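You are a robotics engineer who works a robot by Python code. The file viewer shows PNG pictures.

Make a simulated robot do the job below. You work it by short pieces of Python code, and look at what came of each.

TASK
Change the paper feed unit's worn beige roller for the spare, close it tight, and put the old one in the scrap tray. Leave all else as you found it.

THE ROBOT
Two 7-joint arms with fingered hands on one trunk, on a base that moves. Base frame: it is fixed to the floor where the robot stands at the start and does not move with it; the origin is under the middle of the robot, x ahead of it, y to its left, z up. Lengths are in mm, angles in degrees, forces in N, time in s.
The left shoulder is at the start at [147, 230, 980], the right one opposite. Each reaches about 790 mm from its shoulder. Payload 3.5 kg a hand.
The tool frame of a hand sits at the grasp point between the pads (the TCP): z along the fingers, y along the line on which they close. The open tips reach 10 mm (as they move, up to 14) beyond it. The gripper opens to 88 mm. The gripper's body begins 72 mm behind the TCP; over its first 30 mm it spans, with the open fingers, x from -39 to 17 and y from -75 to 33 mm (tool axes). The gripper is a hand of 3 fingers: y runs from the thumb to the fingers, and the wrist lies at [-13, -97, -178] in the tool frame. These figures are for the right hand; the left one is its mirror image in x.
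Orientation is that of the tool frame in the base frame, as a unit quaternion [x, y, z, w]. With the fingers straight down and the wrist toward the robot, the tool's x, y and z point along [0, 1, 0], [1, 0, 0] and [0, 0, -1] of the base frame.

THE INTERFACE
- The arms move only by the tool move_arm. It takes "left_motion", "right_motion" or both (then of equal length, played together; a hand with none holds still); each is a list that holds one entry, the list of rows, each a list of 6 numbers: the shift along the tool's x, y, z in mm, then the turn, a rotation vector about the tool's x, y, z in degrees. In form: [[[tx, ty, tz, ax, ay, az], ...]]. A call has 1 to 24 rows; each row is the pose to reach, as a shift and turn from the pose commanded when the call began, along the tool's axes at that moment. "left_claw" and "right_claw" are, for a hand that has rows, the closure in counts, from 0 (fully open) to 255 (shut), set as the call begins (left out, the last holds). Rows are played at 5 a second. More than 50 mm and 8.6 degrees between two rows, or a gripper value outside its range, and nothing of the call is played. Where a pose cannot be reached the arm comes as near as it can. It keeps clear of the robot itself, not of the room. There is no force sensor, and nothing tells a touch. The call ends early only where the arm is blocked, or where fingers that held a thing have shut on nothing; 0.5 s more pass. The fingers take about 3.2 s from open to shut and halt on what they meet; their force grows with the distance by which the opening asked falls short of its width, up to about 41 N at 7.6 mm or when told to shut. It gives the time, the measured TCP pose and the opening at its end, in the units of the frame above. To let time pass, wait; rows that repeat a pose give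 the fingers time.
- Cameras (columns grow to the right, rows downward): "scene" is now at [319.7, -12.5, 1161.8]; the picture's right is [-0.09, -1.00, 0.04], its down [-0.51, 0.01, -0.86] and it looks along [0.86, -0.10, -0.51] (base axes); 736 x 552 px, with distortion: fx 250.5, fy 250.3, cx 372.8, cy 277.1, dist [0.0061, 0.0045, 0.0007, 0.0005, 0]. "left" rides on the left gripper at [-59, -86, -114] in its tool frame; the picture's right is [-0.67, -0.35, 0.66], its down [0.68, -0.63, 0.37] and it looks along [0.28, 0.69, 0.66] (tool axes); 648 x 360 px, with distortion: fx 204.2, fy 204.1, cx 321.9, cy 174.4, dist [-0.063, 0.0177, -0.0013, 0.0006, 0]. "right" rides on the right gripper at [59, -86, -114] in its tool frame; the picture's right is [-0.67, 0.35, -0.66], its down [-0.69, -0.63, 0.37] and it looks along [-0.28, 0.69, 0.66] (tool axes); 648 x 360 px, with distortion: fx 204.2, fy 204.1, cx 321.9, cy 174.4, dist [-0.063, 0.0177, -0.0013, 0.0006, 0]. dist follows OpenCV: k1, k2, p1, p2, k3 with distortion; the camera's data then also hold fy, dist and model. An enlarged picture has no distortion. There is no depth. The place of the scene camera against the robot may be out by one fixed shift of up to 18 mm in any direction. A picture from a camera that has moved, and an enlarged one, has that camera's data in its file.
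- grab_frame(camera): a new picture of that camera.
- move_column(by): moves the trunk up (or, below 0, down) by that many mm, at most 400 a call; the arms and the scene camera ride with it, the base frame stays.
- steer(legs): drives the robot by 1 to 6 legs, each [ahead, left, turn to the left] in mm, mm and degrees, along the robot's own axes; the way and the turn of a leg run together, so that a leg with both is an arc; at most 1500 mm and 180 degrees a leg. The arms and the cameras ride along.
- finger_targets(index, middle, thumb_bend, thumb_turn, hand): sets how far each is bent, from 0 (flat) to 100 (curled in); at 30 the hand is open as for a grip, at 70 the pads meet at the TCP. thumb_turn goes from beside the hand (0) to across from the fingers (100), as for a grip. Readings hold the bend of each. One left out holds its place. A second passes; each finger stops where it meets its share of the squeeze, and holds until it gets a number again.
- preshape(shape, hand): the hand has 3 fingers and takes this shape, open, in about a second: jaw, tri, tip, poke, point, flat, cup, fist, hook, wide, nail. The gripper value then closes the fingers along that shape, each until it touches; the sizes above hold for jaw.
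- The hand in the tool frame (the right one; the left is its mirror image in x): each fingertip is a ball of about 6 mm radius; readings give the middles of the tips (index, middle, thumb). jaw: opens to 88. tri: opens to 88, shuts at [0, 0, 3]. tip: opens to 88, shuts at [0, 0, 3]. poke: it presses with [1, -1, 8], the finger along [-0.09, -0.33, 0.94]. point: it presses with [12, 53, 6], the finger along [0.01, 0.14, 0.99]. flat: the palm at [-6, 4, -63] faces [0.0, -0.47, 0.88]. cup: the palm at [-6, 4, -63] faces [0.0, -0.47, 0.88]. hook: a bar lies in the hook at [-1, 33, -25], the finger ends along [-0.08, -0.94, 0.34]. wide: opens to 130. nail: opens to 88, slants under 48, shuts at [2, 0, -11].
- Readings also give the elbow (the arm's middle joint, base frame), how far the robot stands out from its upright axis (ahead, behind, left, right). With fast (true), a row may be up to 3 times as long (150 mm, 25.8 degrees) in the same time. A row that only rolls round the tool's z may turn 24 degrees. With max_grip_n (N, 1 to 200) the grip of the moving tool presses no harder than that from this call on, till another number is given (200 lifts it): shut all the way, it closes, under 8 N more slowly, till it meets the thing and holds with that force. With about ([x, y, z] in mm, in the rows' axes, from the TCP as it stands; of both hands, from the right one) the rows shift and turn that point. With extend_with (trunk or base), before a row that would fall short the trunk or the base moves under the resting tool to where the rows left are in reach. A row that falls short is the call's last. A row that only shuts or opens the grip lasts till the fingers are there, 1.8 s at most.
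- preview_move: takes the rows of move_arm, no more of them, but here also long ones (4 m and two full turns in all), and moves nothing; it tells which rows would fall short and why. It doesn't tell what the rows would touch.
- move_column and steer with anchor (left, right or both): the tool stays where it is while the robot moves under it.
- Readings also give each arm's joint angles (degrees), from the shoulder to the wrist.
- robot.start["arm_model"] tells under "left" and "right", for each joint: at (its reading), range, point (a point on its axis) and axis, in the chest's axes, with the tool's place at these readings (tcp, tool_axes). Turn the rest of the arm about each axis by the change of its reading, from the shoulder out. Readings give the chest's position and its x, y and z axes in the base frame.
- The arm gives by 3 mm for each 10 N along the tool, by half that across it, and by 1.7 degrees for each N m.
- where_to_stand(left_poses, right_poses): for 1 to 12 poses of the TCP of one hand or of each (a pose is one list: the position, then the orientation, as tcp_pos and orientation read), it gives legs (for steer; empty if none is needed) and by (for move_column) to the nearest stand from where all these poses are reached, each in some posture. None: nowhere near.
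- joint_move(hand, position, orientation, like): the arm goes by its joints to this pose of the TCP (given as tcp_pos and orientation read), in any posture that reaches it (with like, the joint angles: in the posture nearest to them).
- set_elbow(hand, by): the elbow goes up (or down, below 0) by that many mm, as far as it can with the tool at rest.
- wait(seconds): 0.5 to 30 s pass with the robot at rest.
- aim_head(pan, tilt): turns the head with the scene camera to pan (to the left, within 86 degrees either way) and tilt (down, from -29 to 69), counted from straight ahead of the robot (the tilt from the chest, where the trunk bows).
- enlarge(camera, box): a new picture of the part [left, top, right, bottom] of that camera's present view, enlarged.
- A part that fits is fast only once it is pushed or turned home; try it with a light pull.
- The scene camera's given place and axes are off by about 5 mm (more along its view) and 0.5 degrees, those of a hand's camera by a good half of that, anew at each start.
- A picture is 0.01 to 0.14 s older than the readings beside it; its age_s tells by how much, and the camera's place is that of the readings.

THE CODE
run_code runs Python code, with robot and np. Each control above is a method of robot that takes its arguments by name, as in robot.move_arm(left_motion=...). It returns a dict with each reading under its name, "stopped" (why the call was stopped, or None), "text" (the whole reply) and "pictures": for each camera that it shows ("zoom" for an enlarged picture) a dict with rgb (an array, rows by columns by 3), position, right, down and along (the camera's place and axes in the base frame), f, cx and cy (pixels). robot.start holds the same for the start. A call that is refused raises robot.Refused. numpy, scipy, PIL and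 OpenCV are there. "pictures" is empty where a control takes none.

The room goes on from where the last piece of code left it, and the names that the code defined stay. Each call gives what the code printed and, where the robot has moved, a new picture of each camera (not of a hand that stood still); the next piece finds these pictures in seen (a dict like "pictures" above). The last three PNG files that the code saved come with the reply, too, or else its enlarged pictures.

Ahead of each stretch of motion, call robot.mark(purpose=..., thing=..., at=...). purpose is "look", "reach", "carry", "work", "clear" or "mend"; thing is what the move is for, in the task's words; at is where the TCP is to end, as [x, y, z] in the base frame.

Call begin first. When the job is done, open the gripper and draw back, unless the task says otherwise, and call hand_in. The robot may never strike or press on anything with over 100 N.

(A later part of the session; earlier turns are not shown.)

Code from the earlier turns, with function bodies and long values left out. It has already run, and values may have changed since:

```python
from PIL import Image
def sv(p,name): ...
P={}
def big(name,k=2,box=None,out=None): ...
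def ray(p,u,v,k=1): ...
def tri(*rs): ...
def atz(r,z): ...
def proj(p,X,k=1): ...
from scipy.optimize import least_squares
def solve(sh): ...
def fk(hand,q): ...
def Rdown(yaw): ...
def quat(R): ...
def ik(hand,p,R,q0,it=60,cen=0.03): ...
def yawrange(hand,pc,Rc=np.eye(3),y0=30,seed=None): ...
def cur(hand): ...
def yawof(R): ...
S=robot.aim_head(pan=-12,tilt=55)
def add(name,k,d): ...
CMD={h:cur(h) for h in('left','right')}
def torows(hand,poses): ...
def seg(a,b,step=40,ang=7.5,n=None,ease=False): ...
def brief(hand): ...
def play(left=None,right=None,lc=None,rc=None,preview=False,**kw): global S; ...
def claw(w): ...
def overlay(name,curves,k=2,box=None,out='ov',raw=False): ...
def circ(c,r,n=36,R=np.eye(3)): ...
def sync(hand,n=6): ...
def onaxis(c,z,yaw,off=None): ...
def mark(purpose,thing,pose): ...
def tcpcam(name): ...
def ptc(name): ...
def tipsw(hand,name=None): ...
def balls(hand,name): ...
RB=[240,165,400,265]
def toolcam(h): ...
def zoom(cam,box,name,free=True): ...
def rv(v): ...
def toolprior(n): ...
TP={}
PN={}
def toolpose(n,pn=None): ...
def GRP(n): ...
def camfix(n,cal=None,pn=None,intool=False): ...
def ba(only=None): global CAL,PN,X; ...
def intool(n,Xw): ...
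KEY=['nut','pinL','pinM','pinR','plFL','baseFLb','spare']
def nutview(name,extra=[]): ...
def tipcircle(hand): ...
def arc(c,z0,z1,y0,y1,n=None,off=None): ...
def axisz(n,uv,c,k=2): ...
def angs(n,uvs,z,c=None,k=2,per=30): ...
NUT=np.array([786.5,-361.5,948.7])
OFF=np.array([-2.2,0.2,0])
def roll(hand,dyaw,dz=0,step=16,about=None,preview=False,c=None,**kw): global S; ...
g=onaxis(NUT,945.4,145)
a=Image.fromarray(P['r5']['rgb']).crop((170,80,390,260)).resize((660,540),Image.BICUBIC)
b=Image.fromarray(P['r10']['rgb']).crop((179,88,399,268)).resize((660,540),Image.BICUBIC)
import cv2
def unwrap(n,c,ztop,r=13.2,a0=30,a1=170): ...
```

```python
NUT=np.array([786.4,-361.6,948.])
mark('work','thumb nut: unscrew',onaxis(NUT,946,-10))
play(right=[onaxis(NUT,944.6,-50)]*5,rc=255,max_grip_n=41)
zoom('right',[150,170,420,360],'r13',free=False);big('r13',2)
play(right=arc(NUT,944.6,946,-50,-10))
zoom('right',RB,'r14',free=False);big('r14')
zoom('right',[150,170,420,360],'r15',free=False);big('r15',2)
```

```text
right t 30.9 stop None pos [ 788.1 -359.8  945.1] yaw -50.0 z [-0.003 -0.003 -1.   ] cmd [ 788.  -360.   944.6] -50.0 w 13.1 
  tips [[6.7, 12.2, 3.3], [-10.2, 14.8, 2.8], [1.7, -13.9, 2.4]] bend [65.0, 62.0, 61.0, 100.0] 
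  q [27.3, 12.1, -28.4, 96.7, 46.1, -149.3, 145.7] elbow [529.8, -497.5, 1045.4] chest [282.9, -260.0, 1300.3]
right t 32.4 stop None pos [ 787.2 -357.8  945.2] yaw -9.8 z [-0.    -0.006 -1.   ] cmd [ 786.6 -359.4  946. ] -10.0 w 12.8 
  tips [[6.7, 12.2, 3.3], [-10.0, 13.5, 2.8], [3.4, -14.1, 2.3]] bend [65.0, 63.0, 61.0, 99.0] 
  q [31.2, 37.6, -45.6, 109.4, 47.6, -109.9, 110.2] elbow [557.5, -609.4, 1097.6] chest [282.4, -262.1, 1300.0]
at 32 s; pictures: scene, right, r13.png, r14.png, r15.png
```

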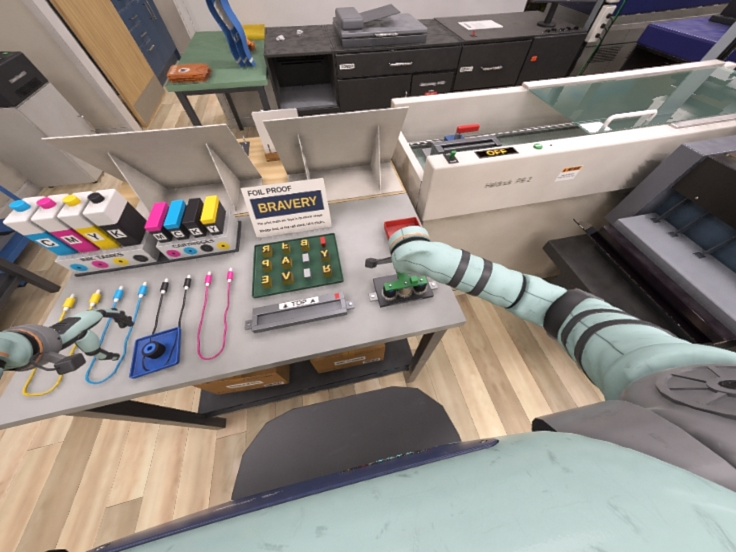

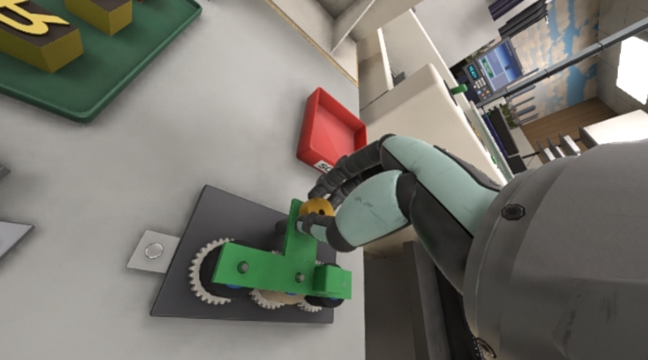

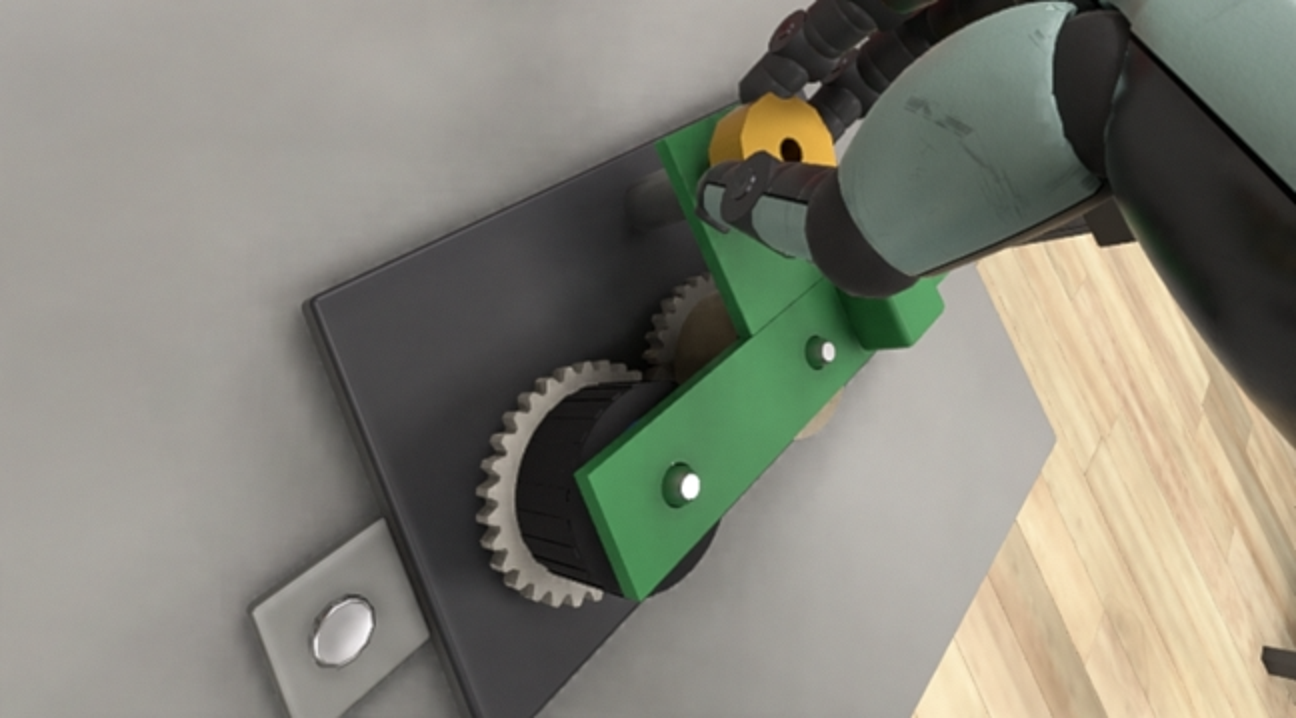

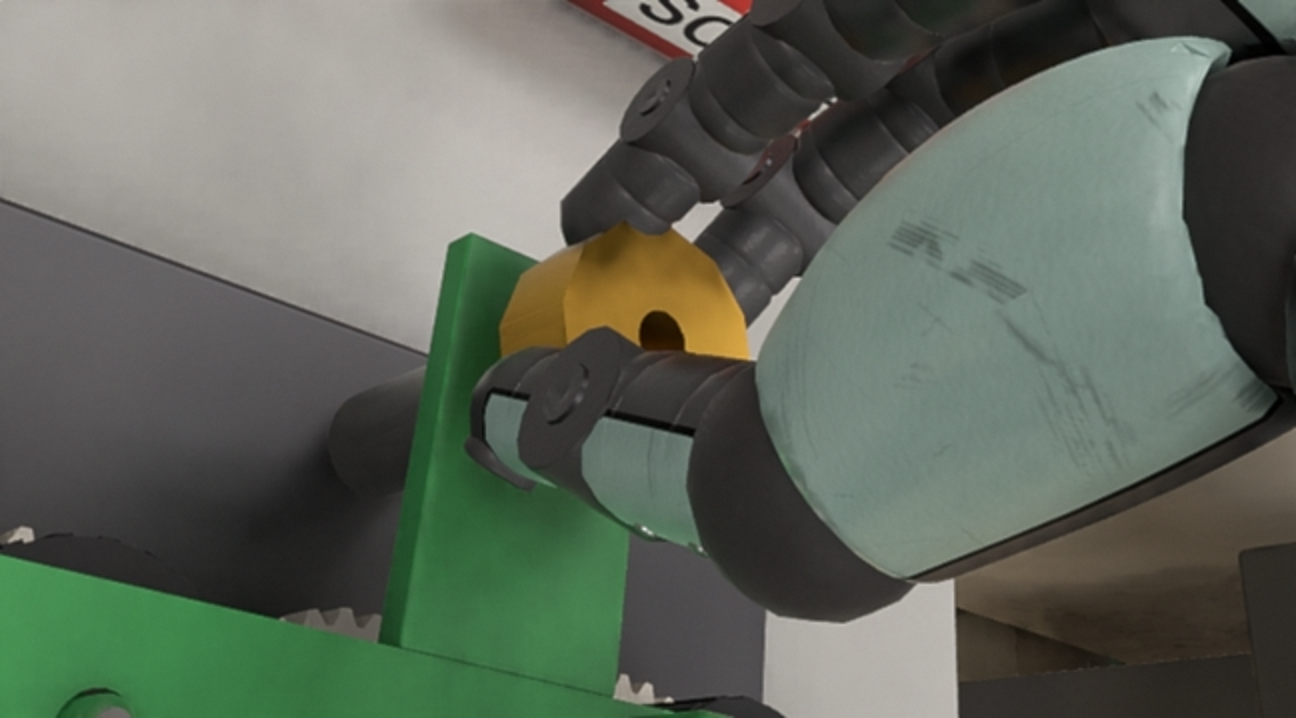

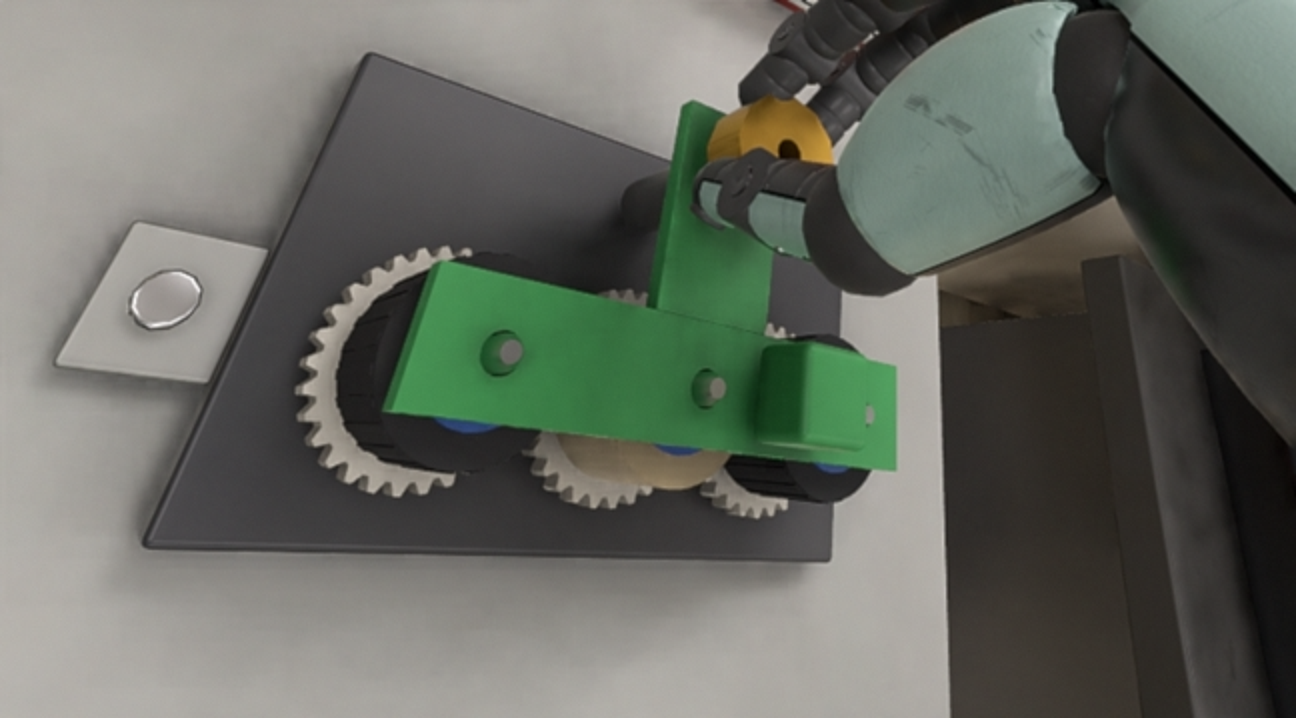

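```python
def pnp(n,d,k=2):
    g=GRP(n);toolpose(n);ks=list(d);Xs=np.array([X[q] for q in ks]);uv=np.array([d[q] for q in ks])
    w=TP[g][2]*[2,2,2,1,1,1]
    rr=least_squares(lambda e:np.r_[((proj(camfix(n,pn={g:e}),Xs,k)-uv)/k/0.7).ravel(),e/w],np.zeros(6));PN[g]=rr.x
    p,R=toolpose(n);print(n,'tool',p.round(2),round(yawof(R),2),R[:,2].round(4),'res px',np.abs(rr.fun[:-6]).max().round(1))
d=dict(pinL=(511,351),pinM=(718,387),pinR=(869,414),baseBL=(371,54),baseFL=(144,541),baseFR=(831,557),tabLB=(135,222),tabLF=(55,364))
add('r15',2,d);pnp('r15',d)
pnp('r13',dict(pinL=(690,487),pinM=(828,351),baseBL=(313,300),tabLB=(254,610)))
print(axisz('r13',(791,152),X['nut']),axisz('r14',(662,341),X['nut']))
print(angs('r14',[(566,293),(584,244),(623,222),(670,228),(713,260),(742,315)],948.6,(662,341)))
print(angs('r13',[(740,132),(747,106),(768,93),(796,97),(818,113)],948.,(791,152)))
for k,uv in dict(plBL=(441,262),plFL=(393,412),plstemL=(692,100),inner=(657,308),plBR=(896,366),plFR=(896,469)).items(): print(k,(atz(ray(camfix('r15'),*uv,2),X[k][2])-X[k]).round(1))
a=Image.fromarray(P['r13']['rgb']).crop((330,25,440,115)).resize((660,540),Image.BICUBIC);b=Image.fromarray(P['r15']['rgb']).crop((330,25,440,115)).resize((660,540),Image.BICUBIC)
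Image.fromarray(np.hstack([a,b])).save('cmp.png')
```

```text
r15 tool [ 786.48 -357.61  945.44] -10.0 [-0.0021 -0.0051 -1.    ] res px 3.3
r13 tool [ 788.79 -358.18  944.99] -50.01 [-0.0032 -0.0015 -1.    ] res px 0.6
(array([ 786.23, -361.59,  948.26]), -0.25) (array([ 786.16, -361.88,  948.38]), -0.44)
(array([ 7.4, 10.3, 12.2, 12.3, 12.7, 12.3]), array([13.26, 13.65, 13.39, 13.34, 13.54, 13.31]), array([ 786.01, -361.72,  948.6 ]))
(array([2.1, 6.4, 6.5, 0.7, 0.5]), array([13.76, 14.13, 13.41, 13.04, 13.56]), array([ 786.25, -361.84,  948.  ]))
plBL [-0.7 -0.2 -0. ]
plFL [-0.4 -0.4 -0. ]
plstemL [-0.2 -0.3 -0. ]
inner [-0.2 -0.3 -0. ]
plBR [-0.3  0.1 -0. ]
plFR [ 0.3 -0.2 -0. ]
at 32 s; pictures: cmp.png
```

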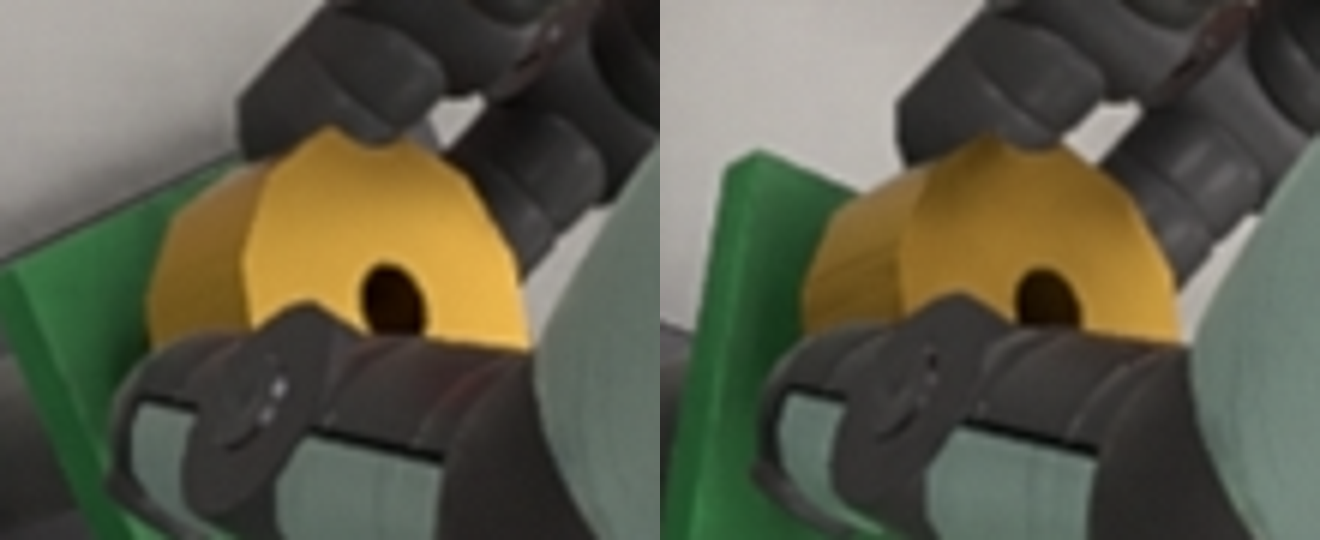

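```python
print(intool('r14',np.array([786.2,-361.7,948.4])))
OFF=np.array([-3.8,0.3,0])
g=onaxis(NUT,950,12)
mark('work','thumb nut: unscrew and lift',g)
play(right=seg(CMD['right'],g,n=4))
zoom('right',RB,'r16',free=False);big('r16')
WB=[150,170,420,360]
zoom('right',WB,'r17',free=False);big('r17',2)
SB=[355,235,450,306]
zoom('scene',SB,'s5');big('s5',1.5)
```

```text
[-4.1   0.43 -2.94]
right t 33.7 stop None pos [ 784.3 -356.8  945.7] yaw 12.0 z [ 0.002 -0.007 -1.   ] cmd [ 785.3 -357.9  950. ] 12.0 w 12.0 
  tips [[5.6, 11.9, 2.7], [-9.5, 15.3, 4.4], [0.9, -13.5, 1.7]] bend [66.0, 62.0, 61.0, 100.0] 
  q [32.7, 47.1, -49.4, 111.9, 47.6, -86.7, 86.1] elbow [562.4, -647.9, 1129.3] chest [283.9, -261.0, 1300.3]
at 34 s; pictures: scene, right, r16.png, r17.png, s5.png
```

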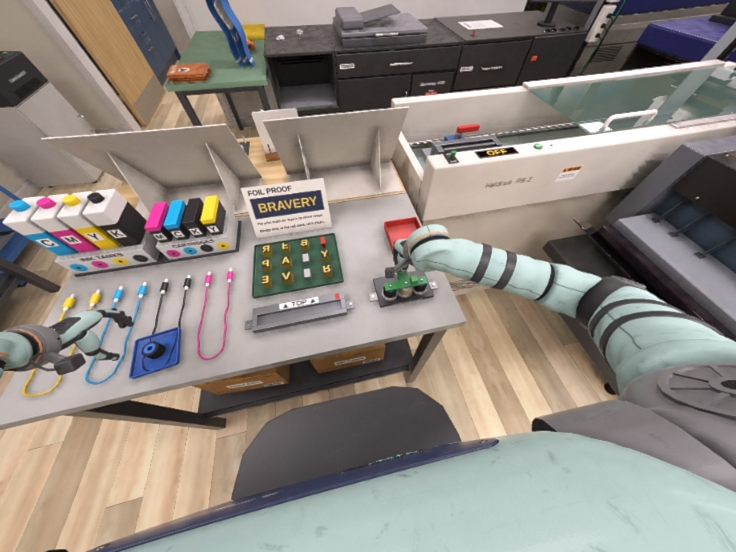

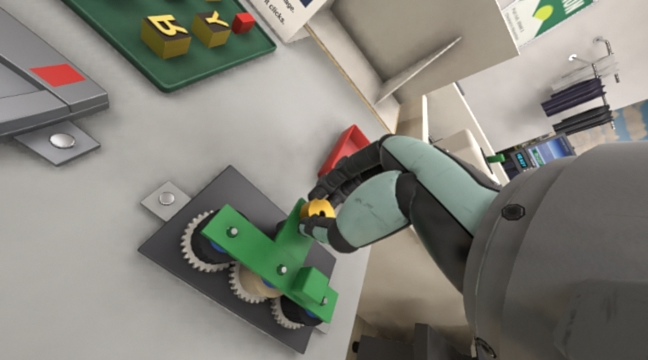

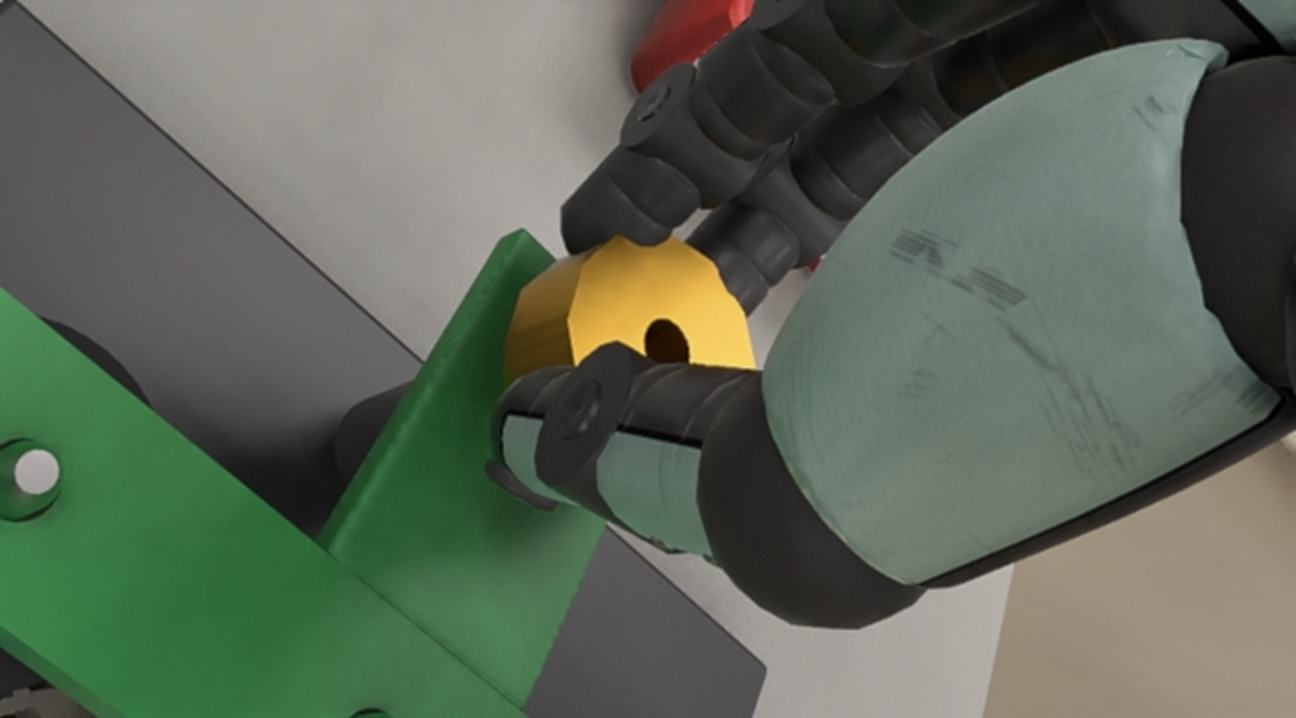

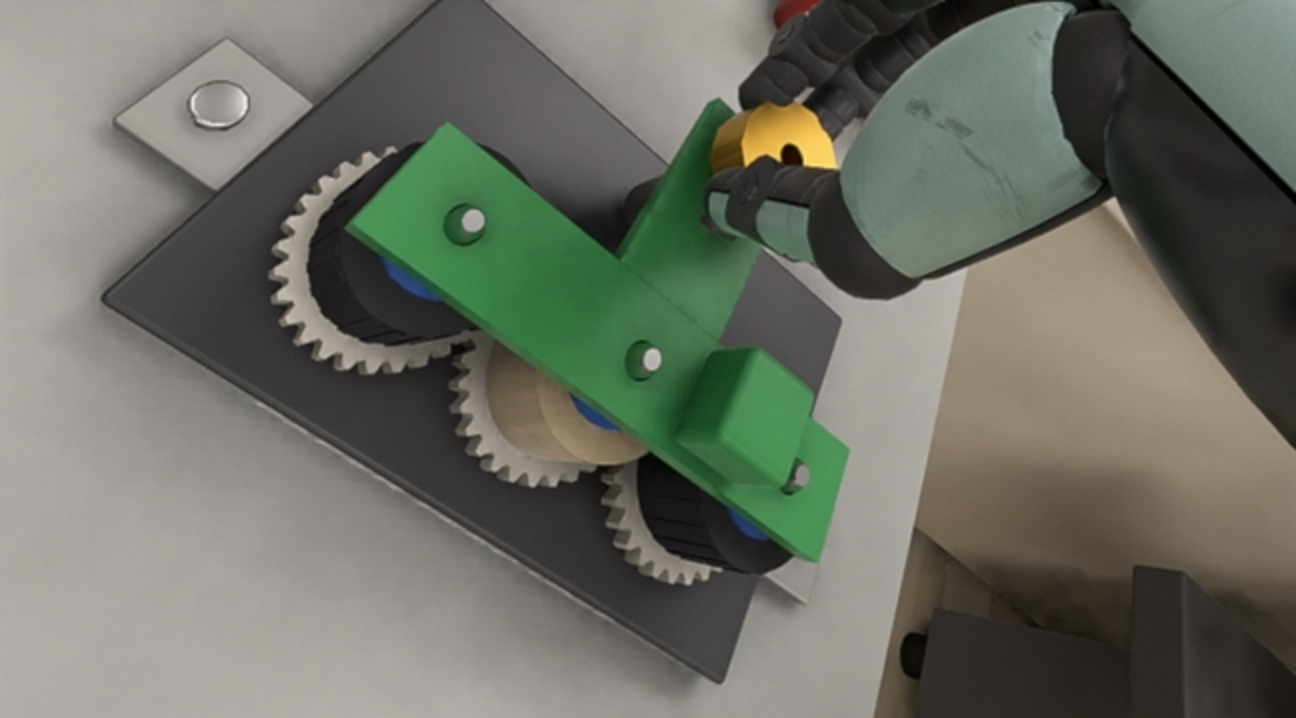

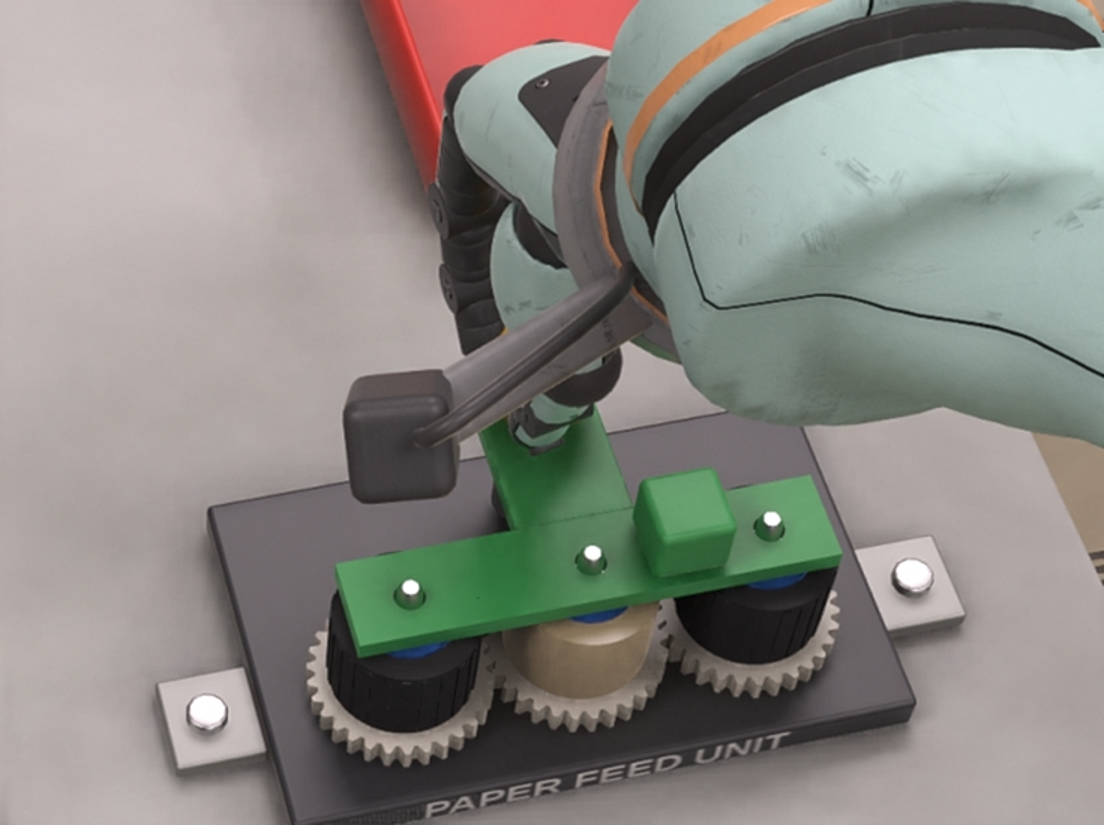

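```python
d=dict(pinL=(473,221),pinM=(652,359),pinR=(803,474),baseFL=(104,296),baseFR=(722,682),baseBR=(842,320),tabLB=(230,38),tabLF=(115,120))
add('r17',2,d);pnp('r17',d);print(axisz('r16',(667,348),X['nut']))
add('r17',2,dict(blkBL=(757,347),blkBR=(815,394),blkFR=(785,485),blkFL=(716,437)))
OFF=np.array([-4.2,0.2,0])
A=arc(NUT,947.5,947.8,12,145)
txt=robot.preview_move(right_motion=[torows('right',A)])['text'];print(txt.split('\n')[0])
if not txt.startswith('every'): A=arc(NUT,947.5,947.8,12,125)
mark('work','thumb nut: unscrew',A[-1])
play(right=A)
zoom('right',RB,'r18',free=False);big('r18')
WB2=[140,100,410,300]
zoom('right',WB2,'r19',free=False);big('r19',2)
zoom('scene',SB,'s6');big('s6',1.5)
```

```text
r17 tool [ 784.32 -356.17  946.58] 11.92 [ 0.0008 -0.0047 -1.    ] res px 1.9
(array([ 786.46, -361.61,  948.53]), -0.04)
every row is in reach
right t 37.2 stop None pos [ 782.1 -367.3  947. ] yaw 144.9 z [-0.005  0.006 -1.   ] cmd [ 784.2 -365.2  947.8] 145.0 w 12.8 
  tips [[4.8, 9.5, 2.1], [-9.1, 15.7, 2.7], [-0.3, -13.6, 0.9]] bend [70.0, 61.0, 61.0, 100.0] 
  q [56.5, 40.5, -60.6, 63.3, 141.4, -107.9, -73.5] elbow [643.9, -574.8, 1193.3] chest [280.3, -264.0, 1300.5]
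at 37 s; pictures: scene, right, r18.png, r19.png, s6.png
```

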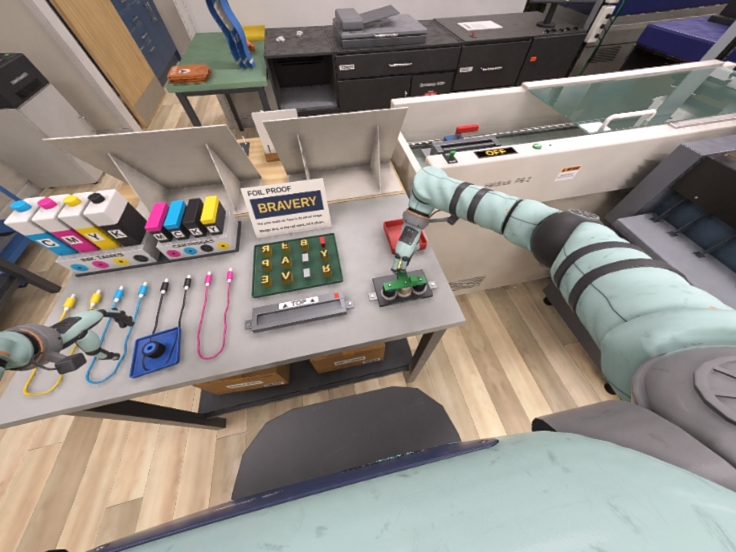

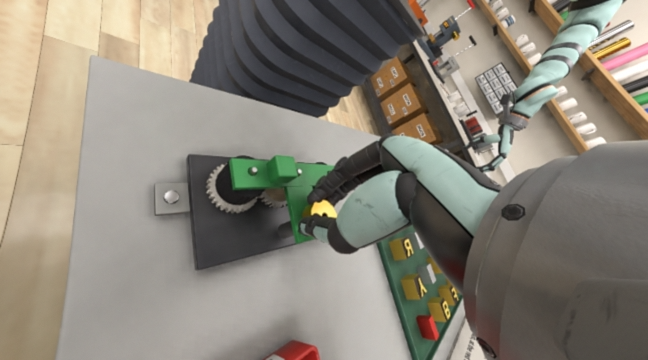

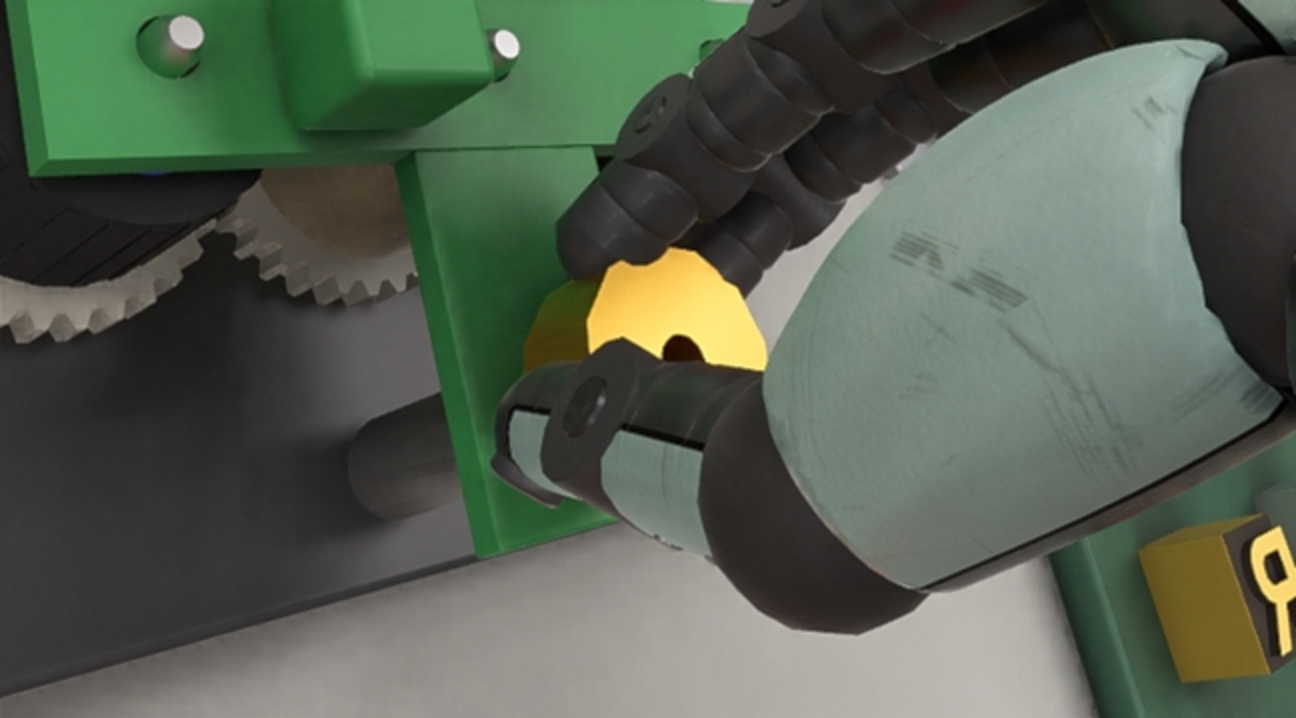

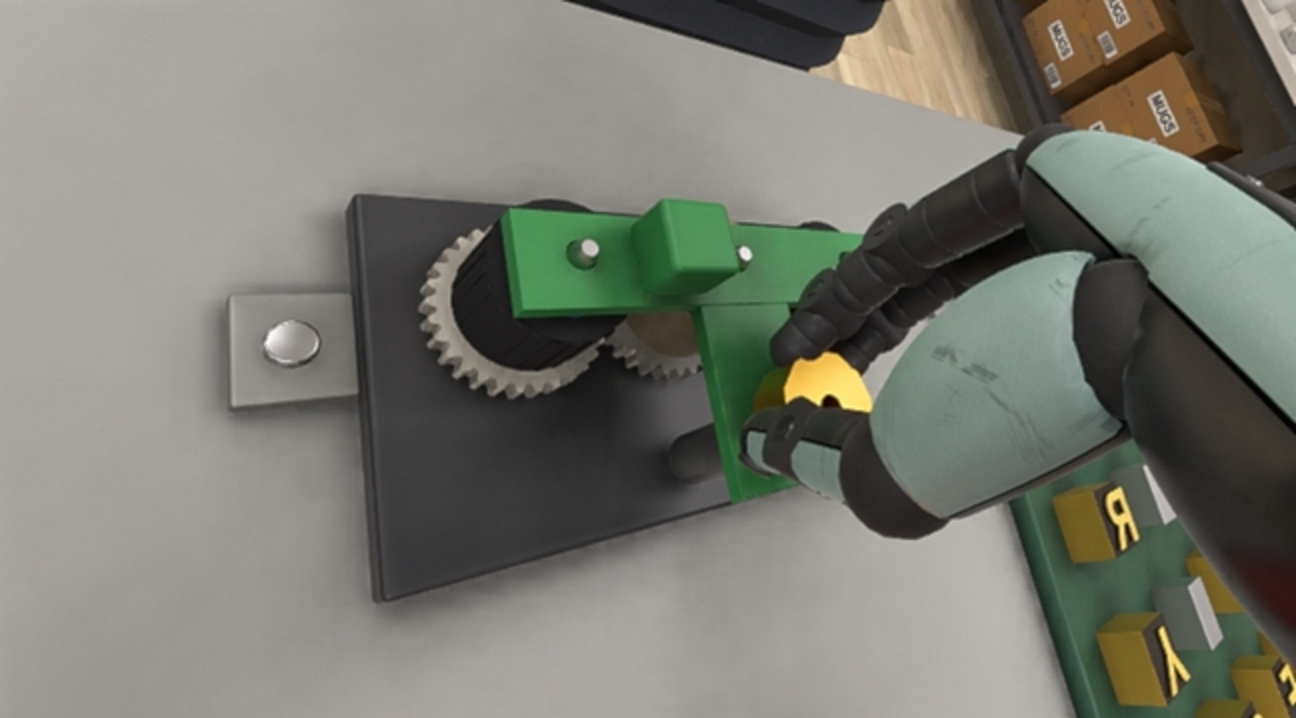

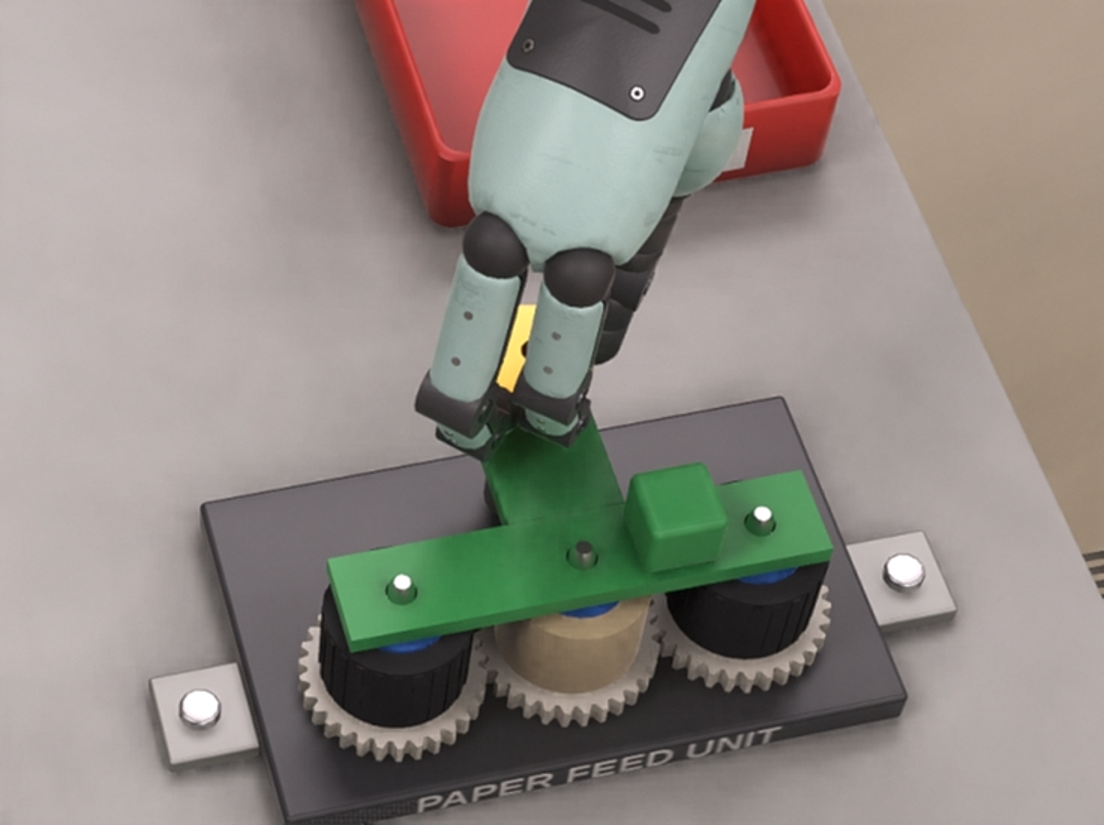

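```python
d=dict(pinR=(590,248),pinM=(746,254),baseFR=(357,196),baseBR=(383,599),tabRF=(229,296),tabRB=(231,406))
add('r19',2,d);pnp('r19',d);print(axisz('r18',(684,364),X['nut']),intool('r18',axisz('r18',(684,364),X['nut'])[0]))
OFF=np.array([0.,0.2,0])
mark('work','thumb nut: unscrew',onaxis(NUT,945.5,-50))
play(right=[onaxis(NUT,945.8,145,[-2,0.2,0])],rc=claw(42))
A=arc(NUT,945.8,945.5,145,-50)
play(right=A)
zoom('right',RB,'r20');big('r20')
zoom('right',WB,'r21');big('r21',2)
```

```text
r19 tool [ 781.81 -368.1   946.5 ] 144.94 [-0.0074  0.0052 -1.    ] res px 1.0
(array([ 786.28, -361.63,  949.54]), 0.2) [-7.86  0.09 -3.04]
right t 37.9 stop None pos [ 785.7 -364.4  946. ] yaw 145.0 z [-0.004  0.003 -1.   ] cmd [ 785.4 -363.4  945.8] 145.0 w 19.7 
  tips [[5.9, 14.1, 3.6], [-8.5, 18.2, 4.1], [1.6, -16.7, 1.9]] bend [63.0, 59.0, 59.0, 100.0] 
  q [56.8, 39.9, -60.6, 62.5, 141.1, -107.8, -73.7] elbow [641.5, -571.3, 1192.5] chest [280.3, -262.0, 1299.9]
right t 43.2 stop None pos [ 786.9 -360.   946. ] yaw -49.9 z [-0.005 -0.004 -1.   ] cmd [ 786.3 -361.4  945.5] -50.0 w 42.1 
  tips [[4.7, 27.3, 4.7], [-9.5, 26.8, 2.6], [-0.1, -28.1, 3.0]] bend [51.0, 51.0, 51.0, 100.0] 
  q [28.3, 15.0, -31.1, 97.5, 52.2, -151.7, 150.9] elbow [536.0, -511.8, 1048.9] chest [281.9, -260.7, 1298.4]
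at 43 s; pictures: scene, right, r20.png, r21.png
```

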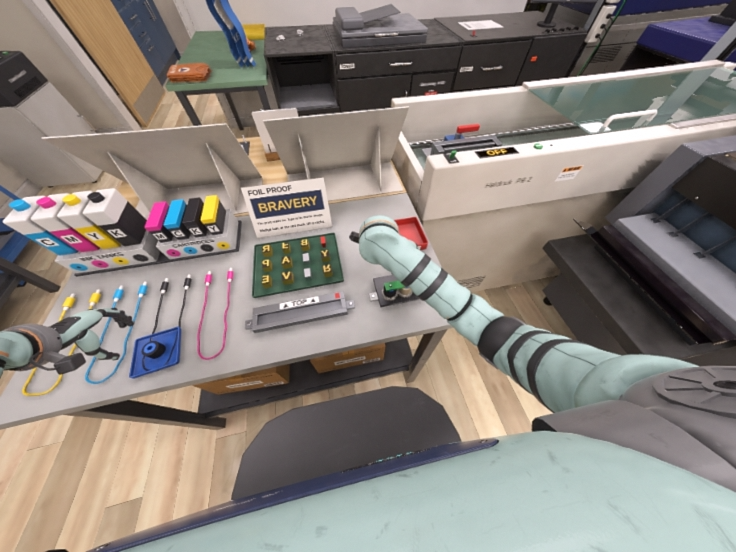

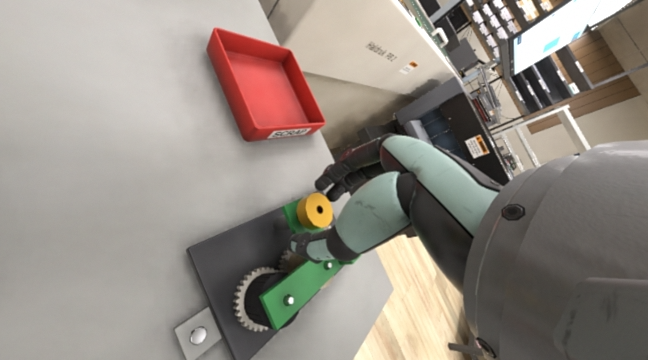

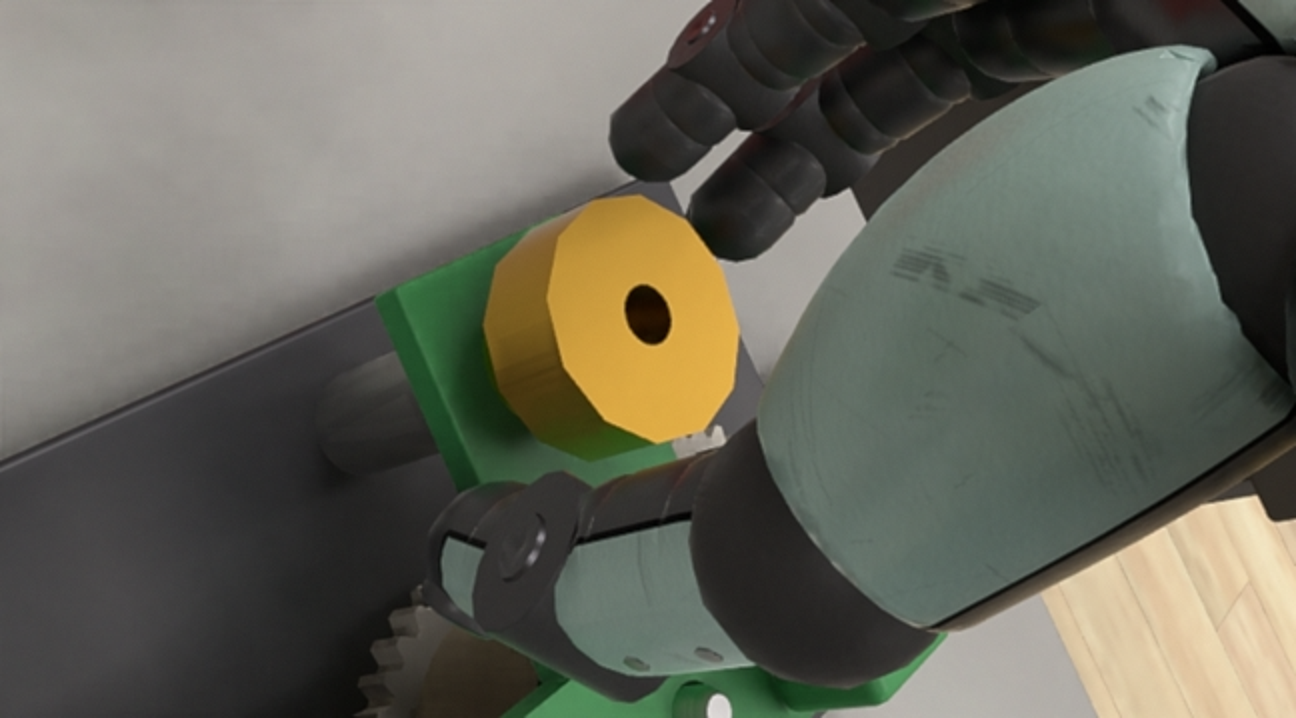

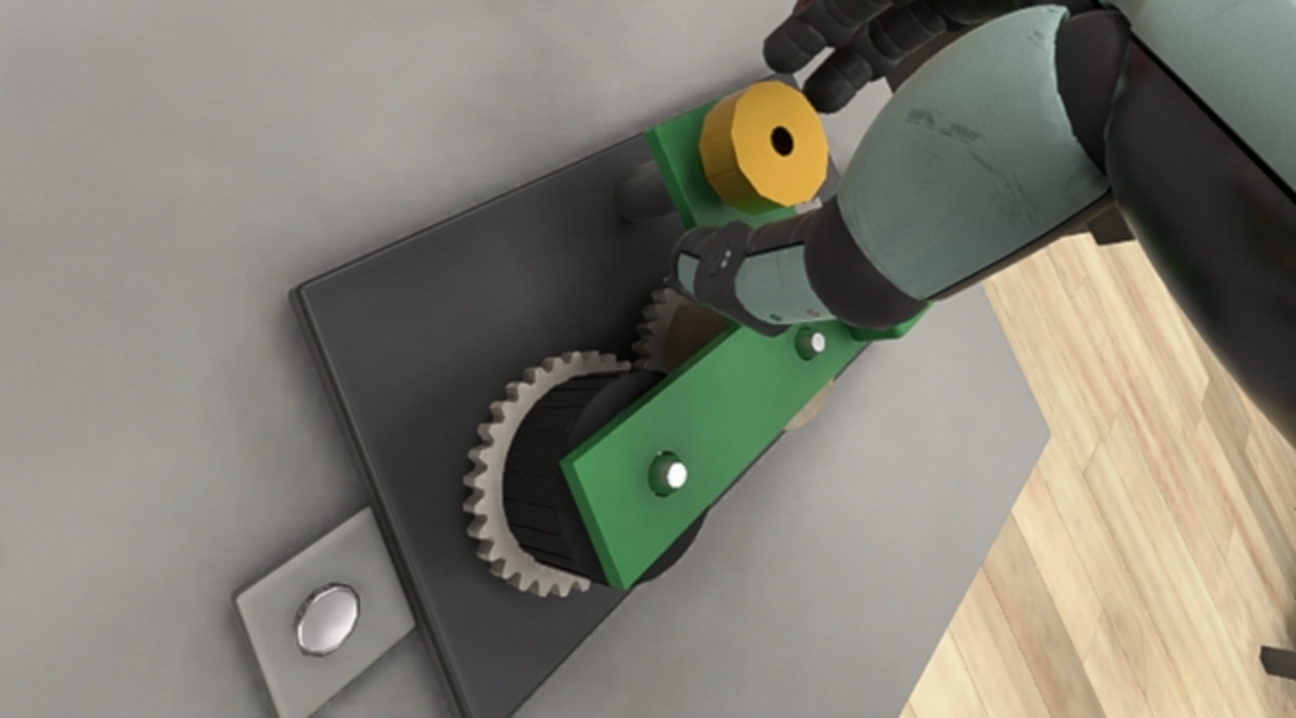

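```python
d=dict(pinL=(677,474),pinM=(818,342),baseBL=(299,287),tabLB=(238,597))
add('r21',2,d);pnp('r21',d);a=axisz('r20',(648,314.5),X['nut']);print(a,intool('r20',a[0]),axisz('r21',(782,140.5),X['nut']))
print(angs('r20',[(547,297),(562,362),(604,418),(659,444),(706,430),(735,388),(740,328),(727,268),(691,219),(642,195),(594,200),(559,237)],948.6,(648,314.5)))
for k,uv in dict(plBL=(569,459),plFL=(626,590),plstemL=(654,128)).items(): print(k,(atz(ray(camfix('r21'),*uv,2),X[k][2])-X[k]).round(1))
```

```text
r21 tool [ 785.95 -359.96  945.2 ] -49.92 [-0.0032 -0.0016 -1.    ] res px 0.8
(array([ 785.98, -361.62,  948.7 ]), -0.5) [-1.06  1.29 -3.5 ] (array([ 786.17, -361.6 ,  948.68]), -0.31)
(array([12.4, 11. , 12. , 14. , 14.2, 13.6, 13.6, 12.1, 10.9, 11.4, 12.2, 12.6]), array([13.46, 13.49, 13.4 , 13.6 , 13.66, 13.79, 13.72, 14.39, 14.22, 13.62, 13.47, 13.42]), array([ 785.99, -361.71,  948.6 ]))
plBL [ 0.4  0.5 -0. ]
plFL [-0.3  0.  -0. ]
plstemL [-0.2  0.  -0. ]
at 43 s; pictures: none, as the robot has not moved
```

```python
REF={'r21':dict(pinL=(677,474),pinM=(818,342),baseBL=(299,287),tabLB=(238,597)),'r19':dict(pinR=(590,248),pinM=(746,254),baseFR=(357,196),baseBR=(383,599),tabRF=(229,296),tabRB=(231,406))}
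def gray2(n): return cv2.resize(cv2.cvtColor(P[n]['rgb'],cv2.COLOR_RGB2GRAY),None,fx=2,fy=2,interpolation=cv2.INTER_CUBIC)
def autop(n,ref,w=20,s=45):
    a=gray2(ref);b=cv2.copyMakeBorder(gray2(n),100,100,100,100,cv2.BORDER_REPLICATE);d={}
    for k,(u,v) in REF[ref].items():
        pu,pv=np.round(proj(camfix(n),X[k],2)).astype(int)
        m=cv2.matchTemplate(b[pv+100-s-w:pv+100+s+w+1,pu+100-s-w:pu+100+s+w+1],a[v-w:v+w+1,u-w:u+w+1],cv2.TM_CCOEFF_NORMED)
        _,mx,_,loc=cv2.minMaxLoc(m)
        if mx>0.8: d[k]=(pu-s+loc[0],pv-s+loc[1])
    print('matched',list(d));pnp(n,d);return d
def stroke_off(z,force=14,y0=-50,y1=145):
    mark('work','thumb nut: unscrew',onaxis(NUT,z+3.5,y1))
    play(right=[onaxis(NUT,z,y0)]*5,rc=255,max_grip_n=force)
    A=arc(NUT,z,z+0.7,y0,y1)
    for i in range(3): A[-3+i]=(A[-3+i][0]+[0,0,i+1],A[-3+i][1])
    txt=robot.preview_move(right_motion=[torows('right',A)])['text'];print(txt.split('\n')[0])
    if not txt.startswith('every'):
        A=arc(NUT,z,z+0.7,y0,125)
        for i in range(3): A[-3+i]=(A[-3+i][0]+[0,0,i+1],A[-3+i][1])
    play(right=A)
OFF=np.array([0.,0.3,0])
stroke_off(945.0)
zoom('right',RB,'r22',free=False);big('r22')
zoom('right',WB2,'r23',free=False);autop('r23','r19')
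```

```text
right t 45.7 stop None pos [ 786.8 -361.6  946. ] yaw -49.7 z [-0.001 -0.003 -1.   ] cmd [ 786.2 -361.4  945. ] -50.0 w 18.9 
  tips [[4.7, 14.9, 4.3], [-10.4, 15.2, 2.9], [-0.1, -16.0, 1.6]] bend [61.0, 62.0, 60.0, 100.0] 
  q [27.8, 14.1, -30.3, 97.5, 49.8, -150.7, 148.8] elbow [533.7, -509.7, 1045.7] chest [282.5, -261.9, 1299.2]
right hand would fall short: row 22, 23 (row 22: the arm would meet the robot's body; short by 1.0 mm and 138.0 degrees; another posture of the arm reaches the last pose; with extend_with the robot looks for a place from which the rows are in reach)
right t 50.3 stop None pos [ 785.9 -362.5  945.3] yaw 124.9 z [-0.002  0.006 -1.   ] cmd [ 786.6 -361.8  948.7] 125.0 w 19.6 
  tips [[6.2, 15.3, 3.3], [-10.4, 15.2, 2.9], [0.8, -16.0, 1.6]] bend [62.0, 62.0, 60.0, 100.0] 
  q [51.8, 45.4, -57.3, 71.9, 134.0, -91.5, -62.8] elbow [626.8, -608.9, 1185.8] chest [282.3, -262.0, 1299.9]
matched ['pinR', 'pinM', 'baseFR', 'baseBR']
r23 tool [ 786.26 -362.19  947.21] 125.13 [-0.0009  0.006  -1.    ] res px 3.4
at 50 s; pictures: scene, right, r22.png
```

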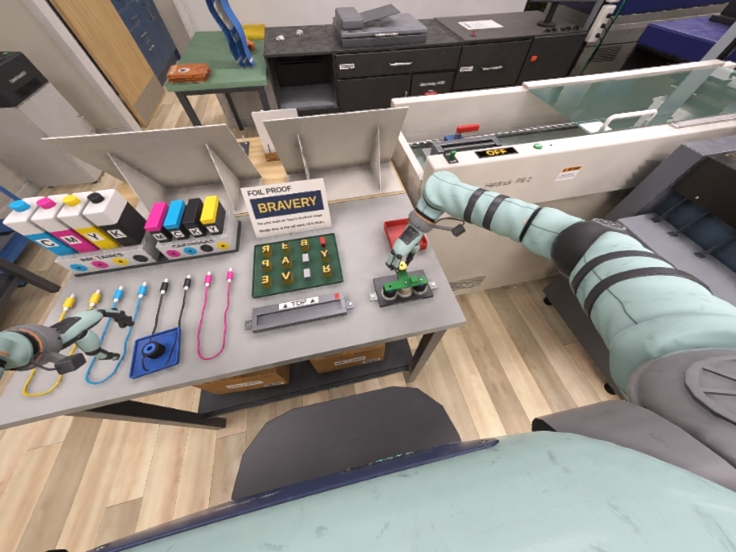

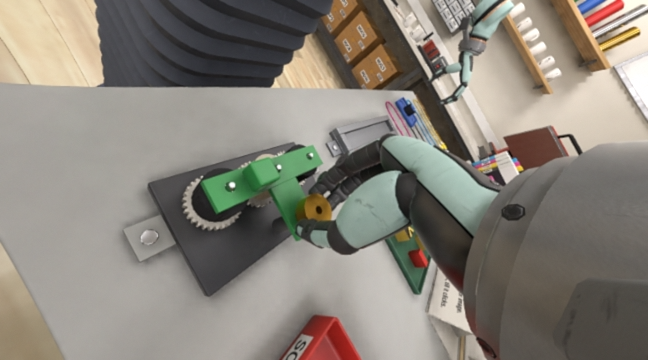

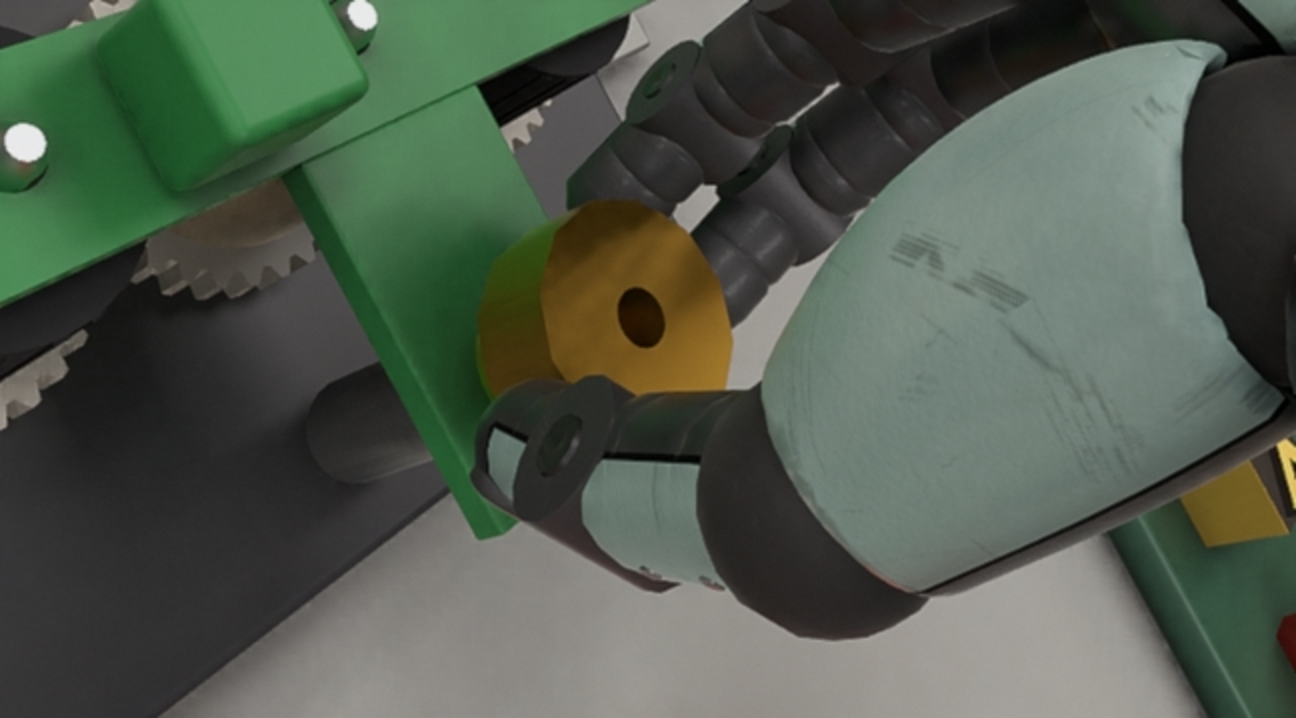

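```python
big('r23');zoom('scene',SB,'s7');big('s7',1.5)
```

```text
at 50 s; pictures: r23.png, s7.png
```

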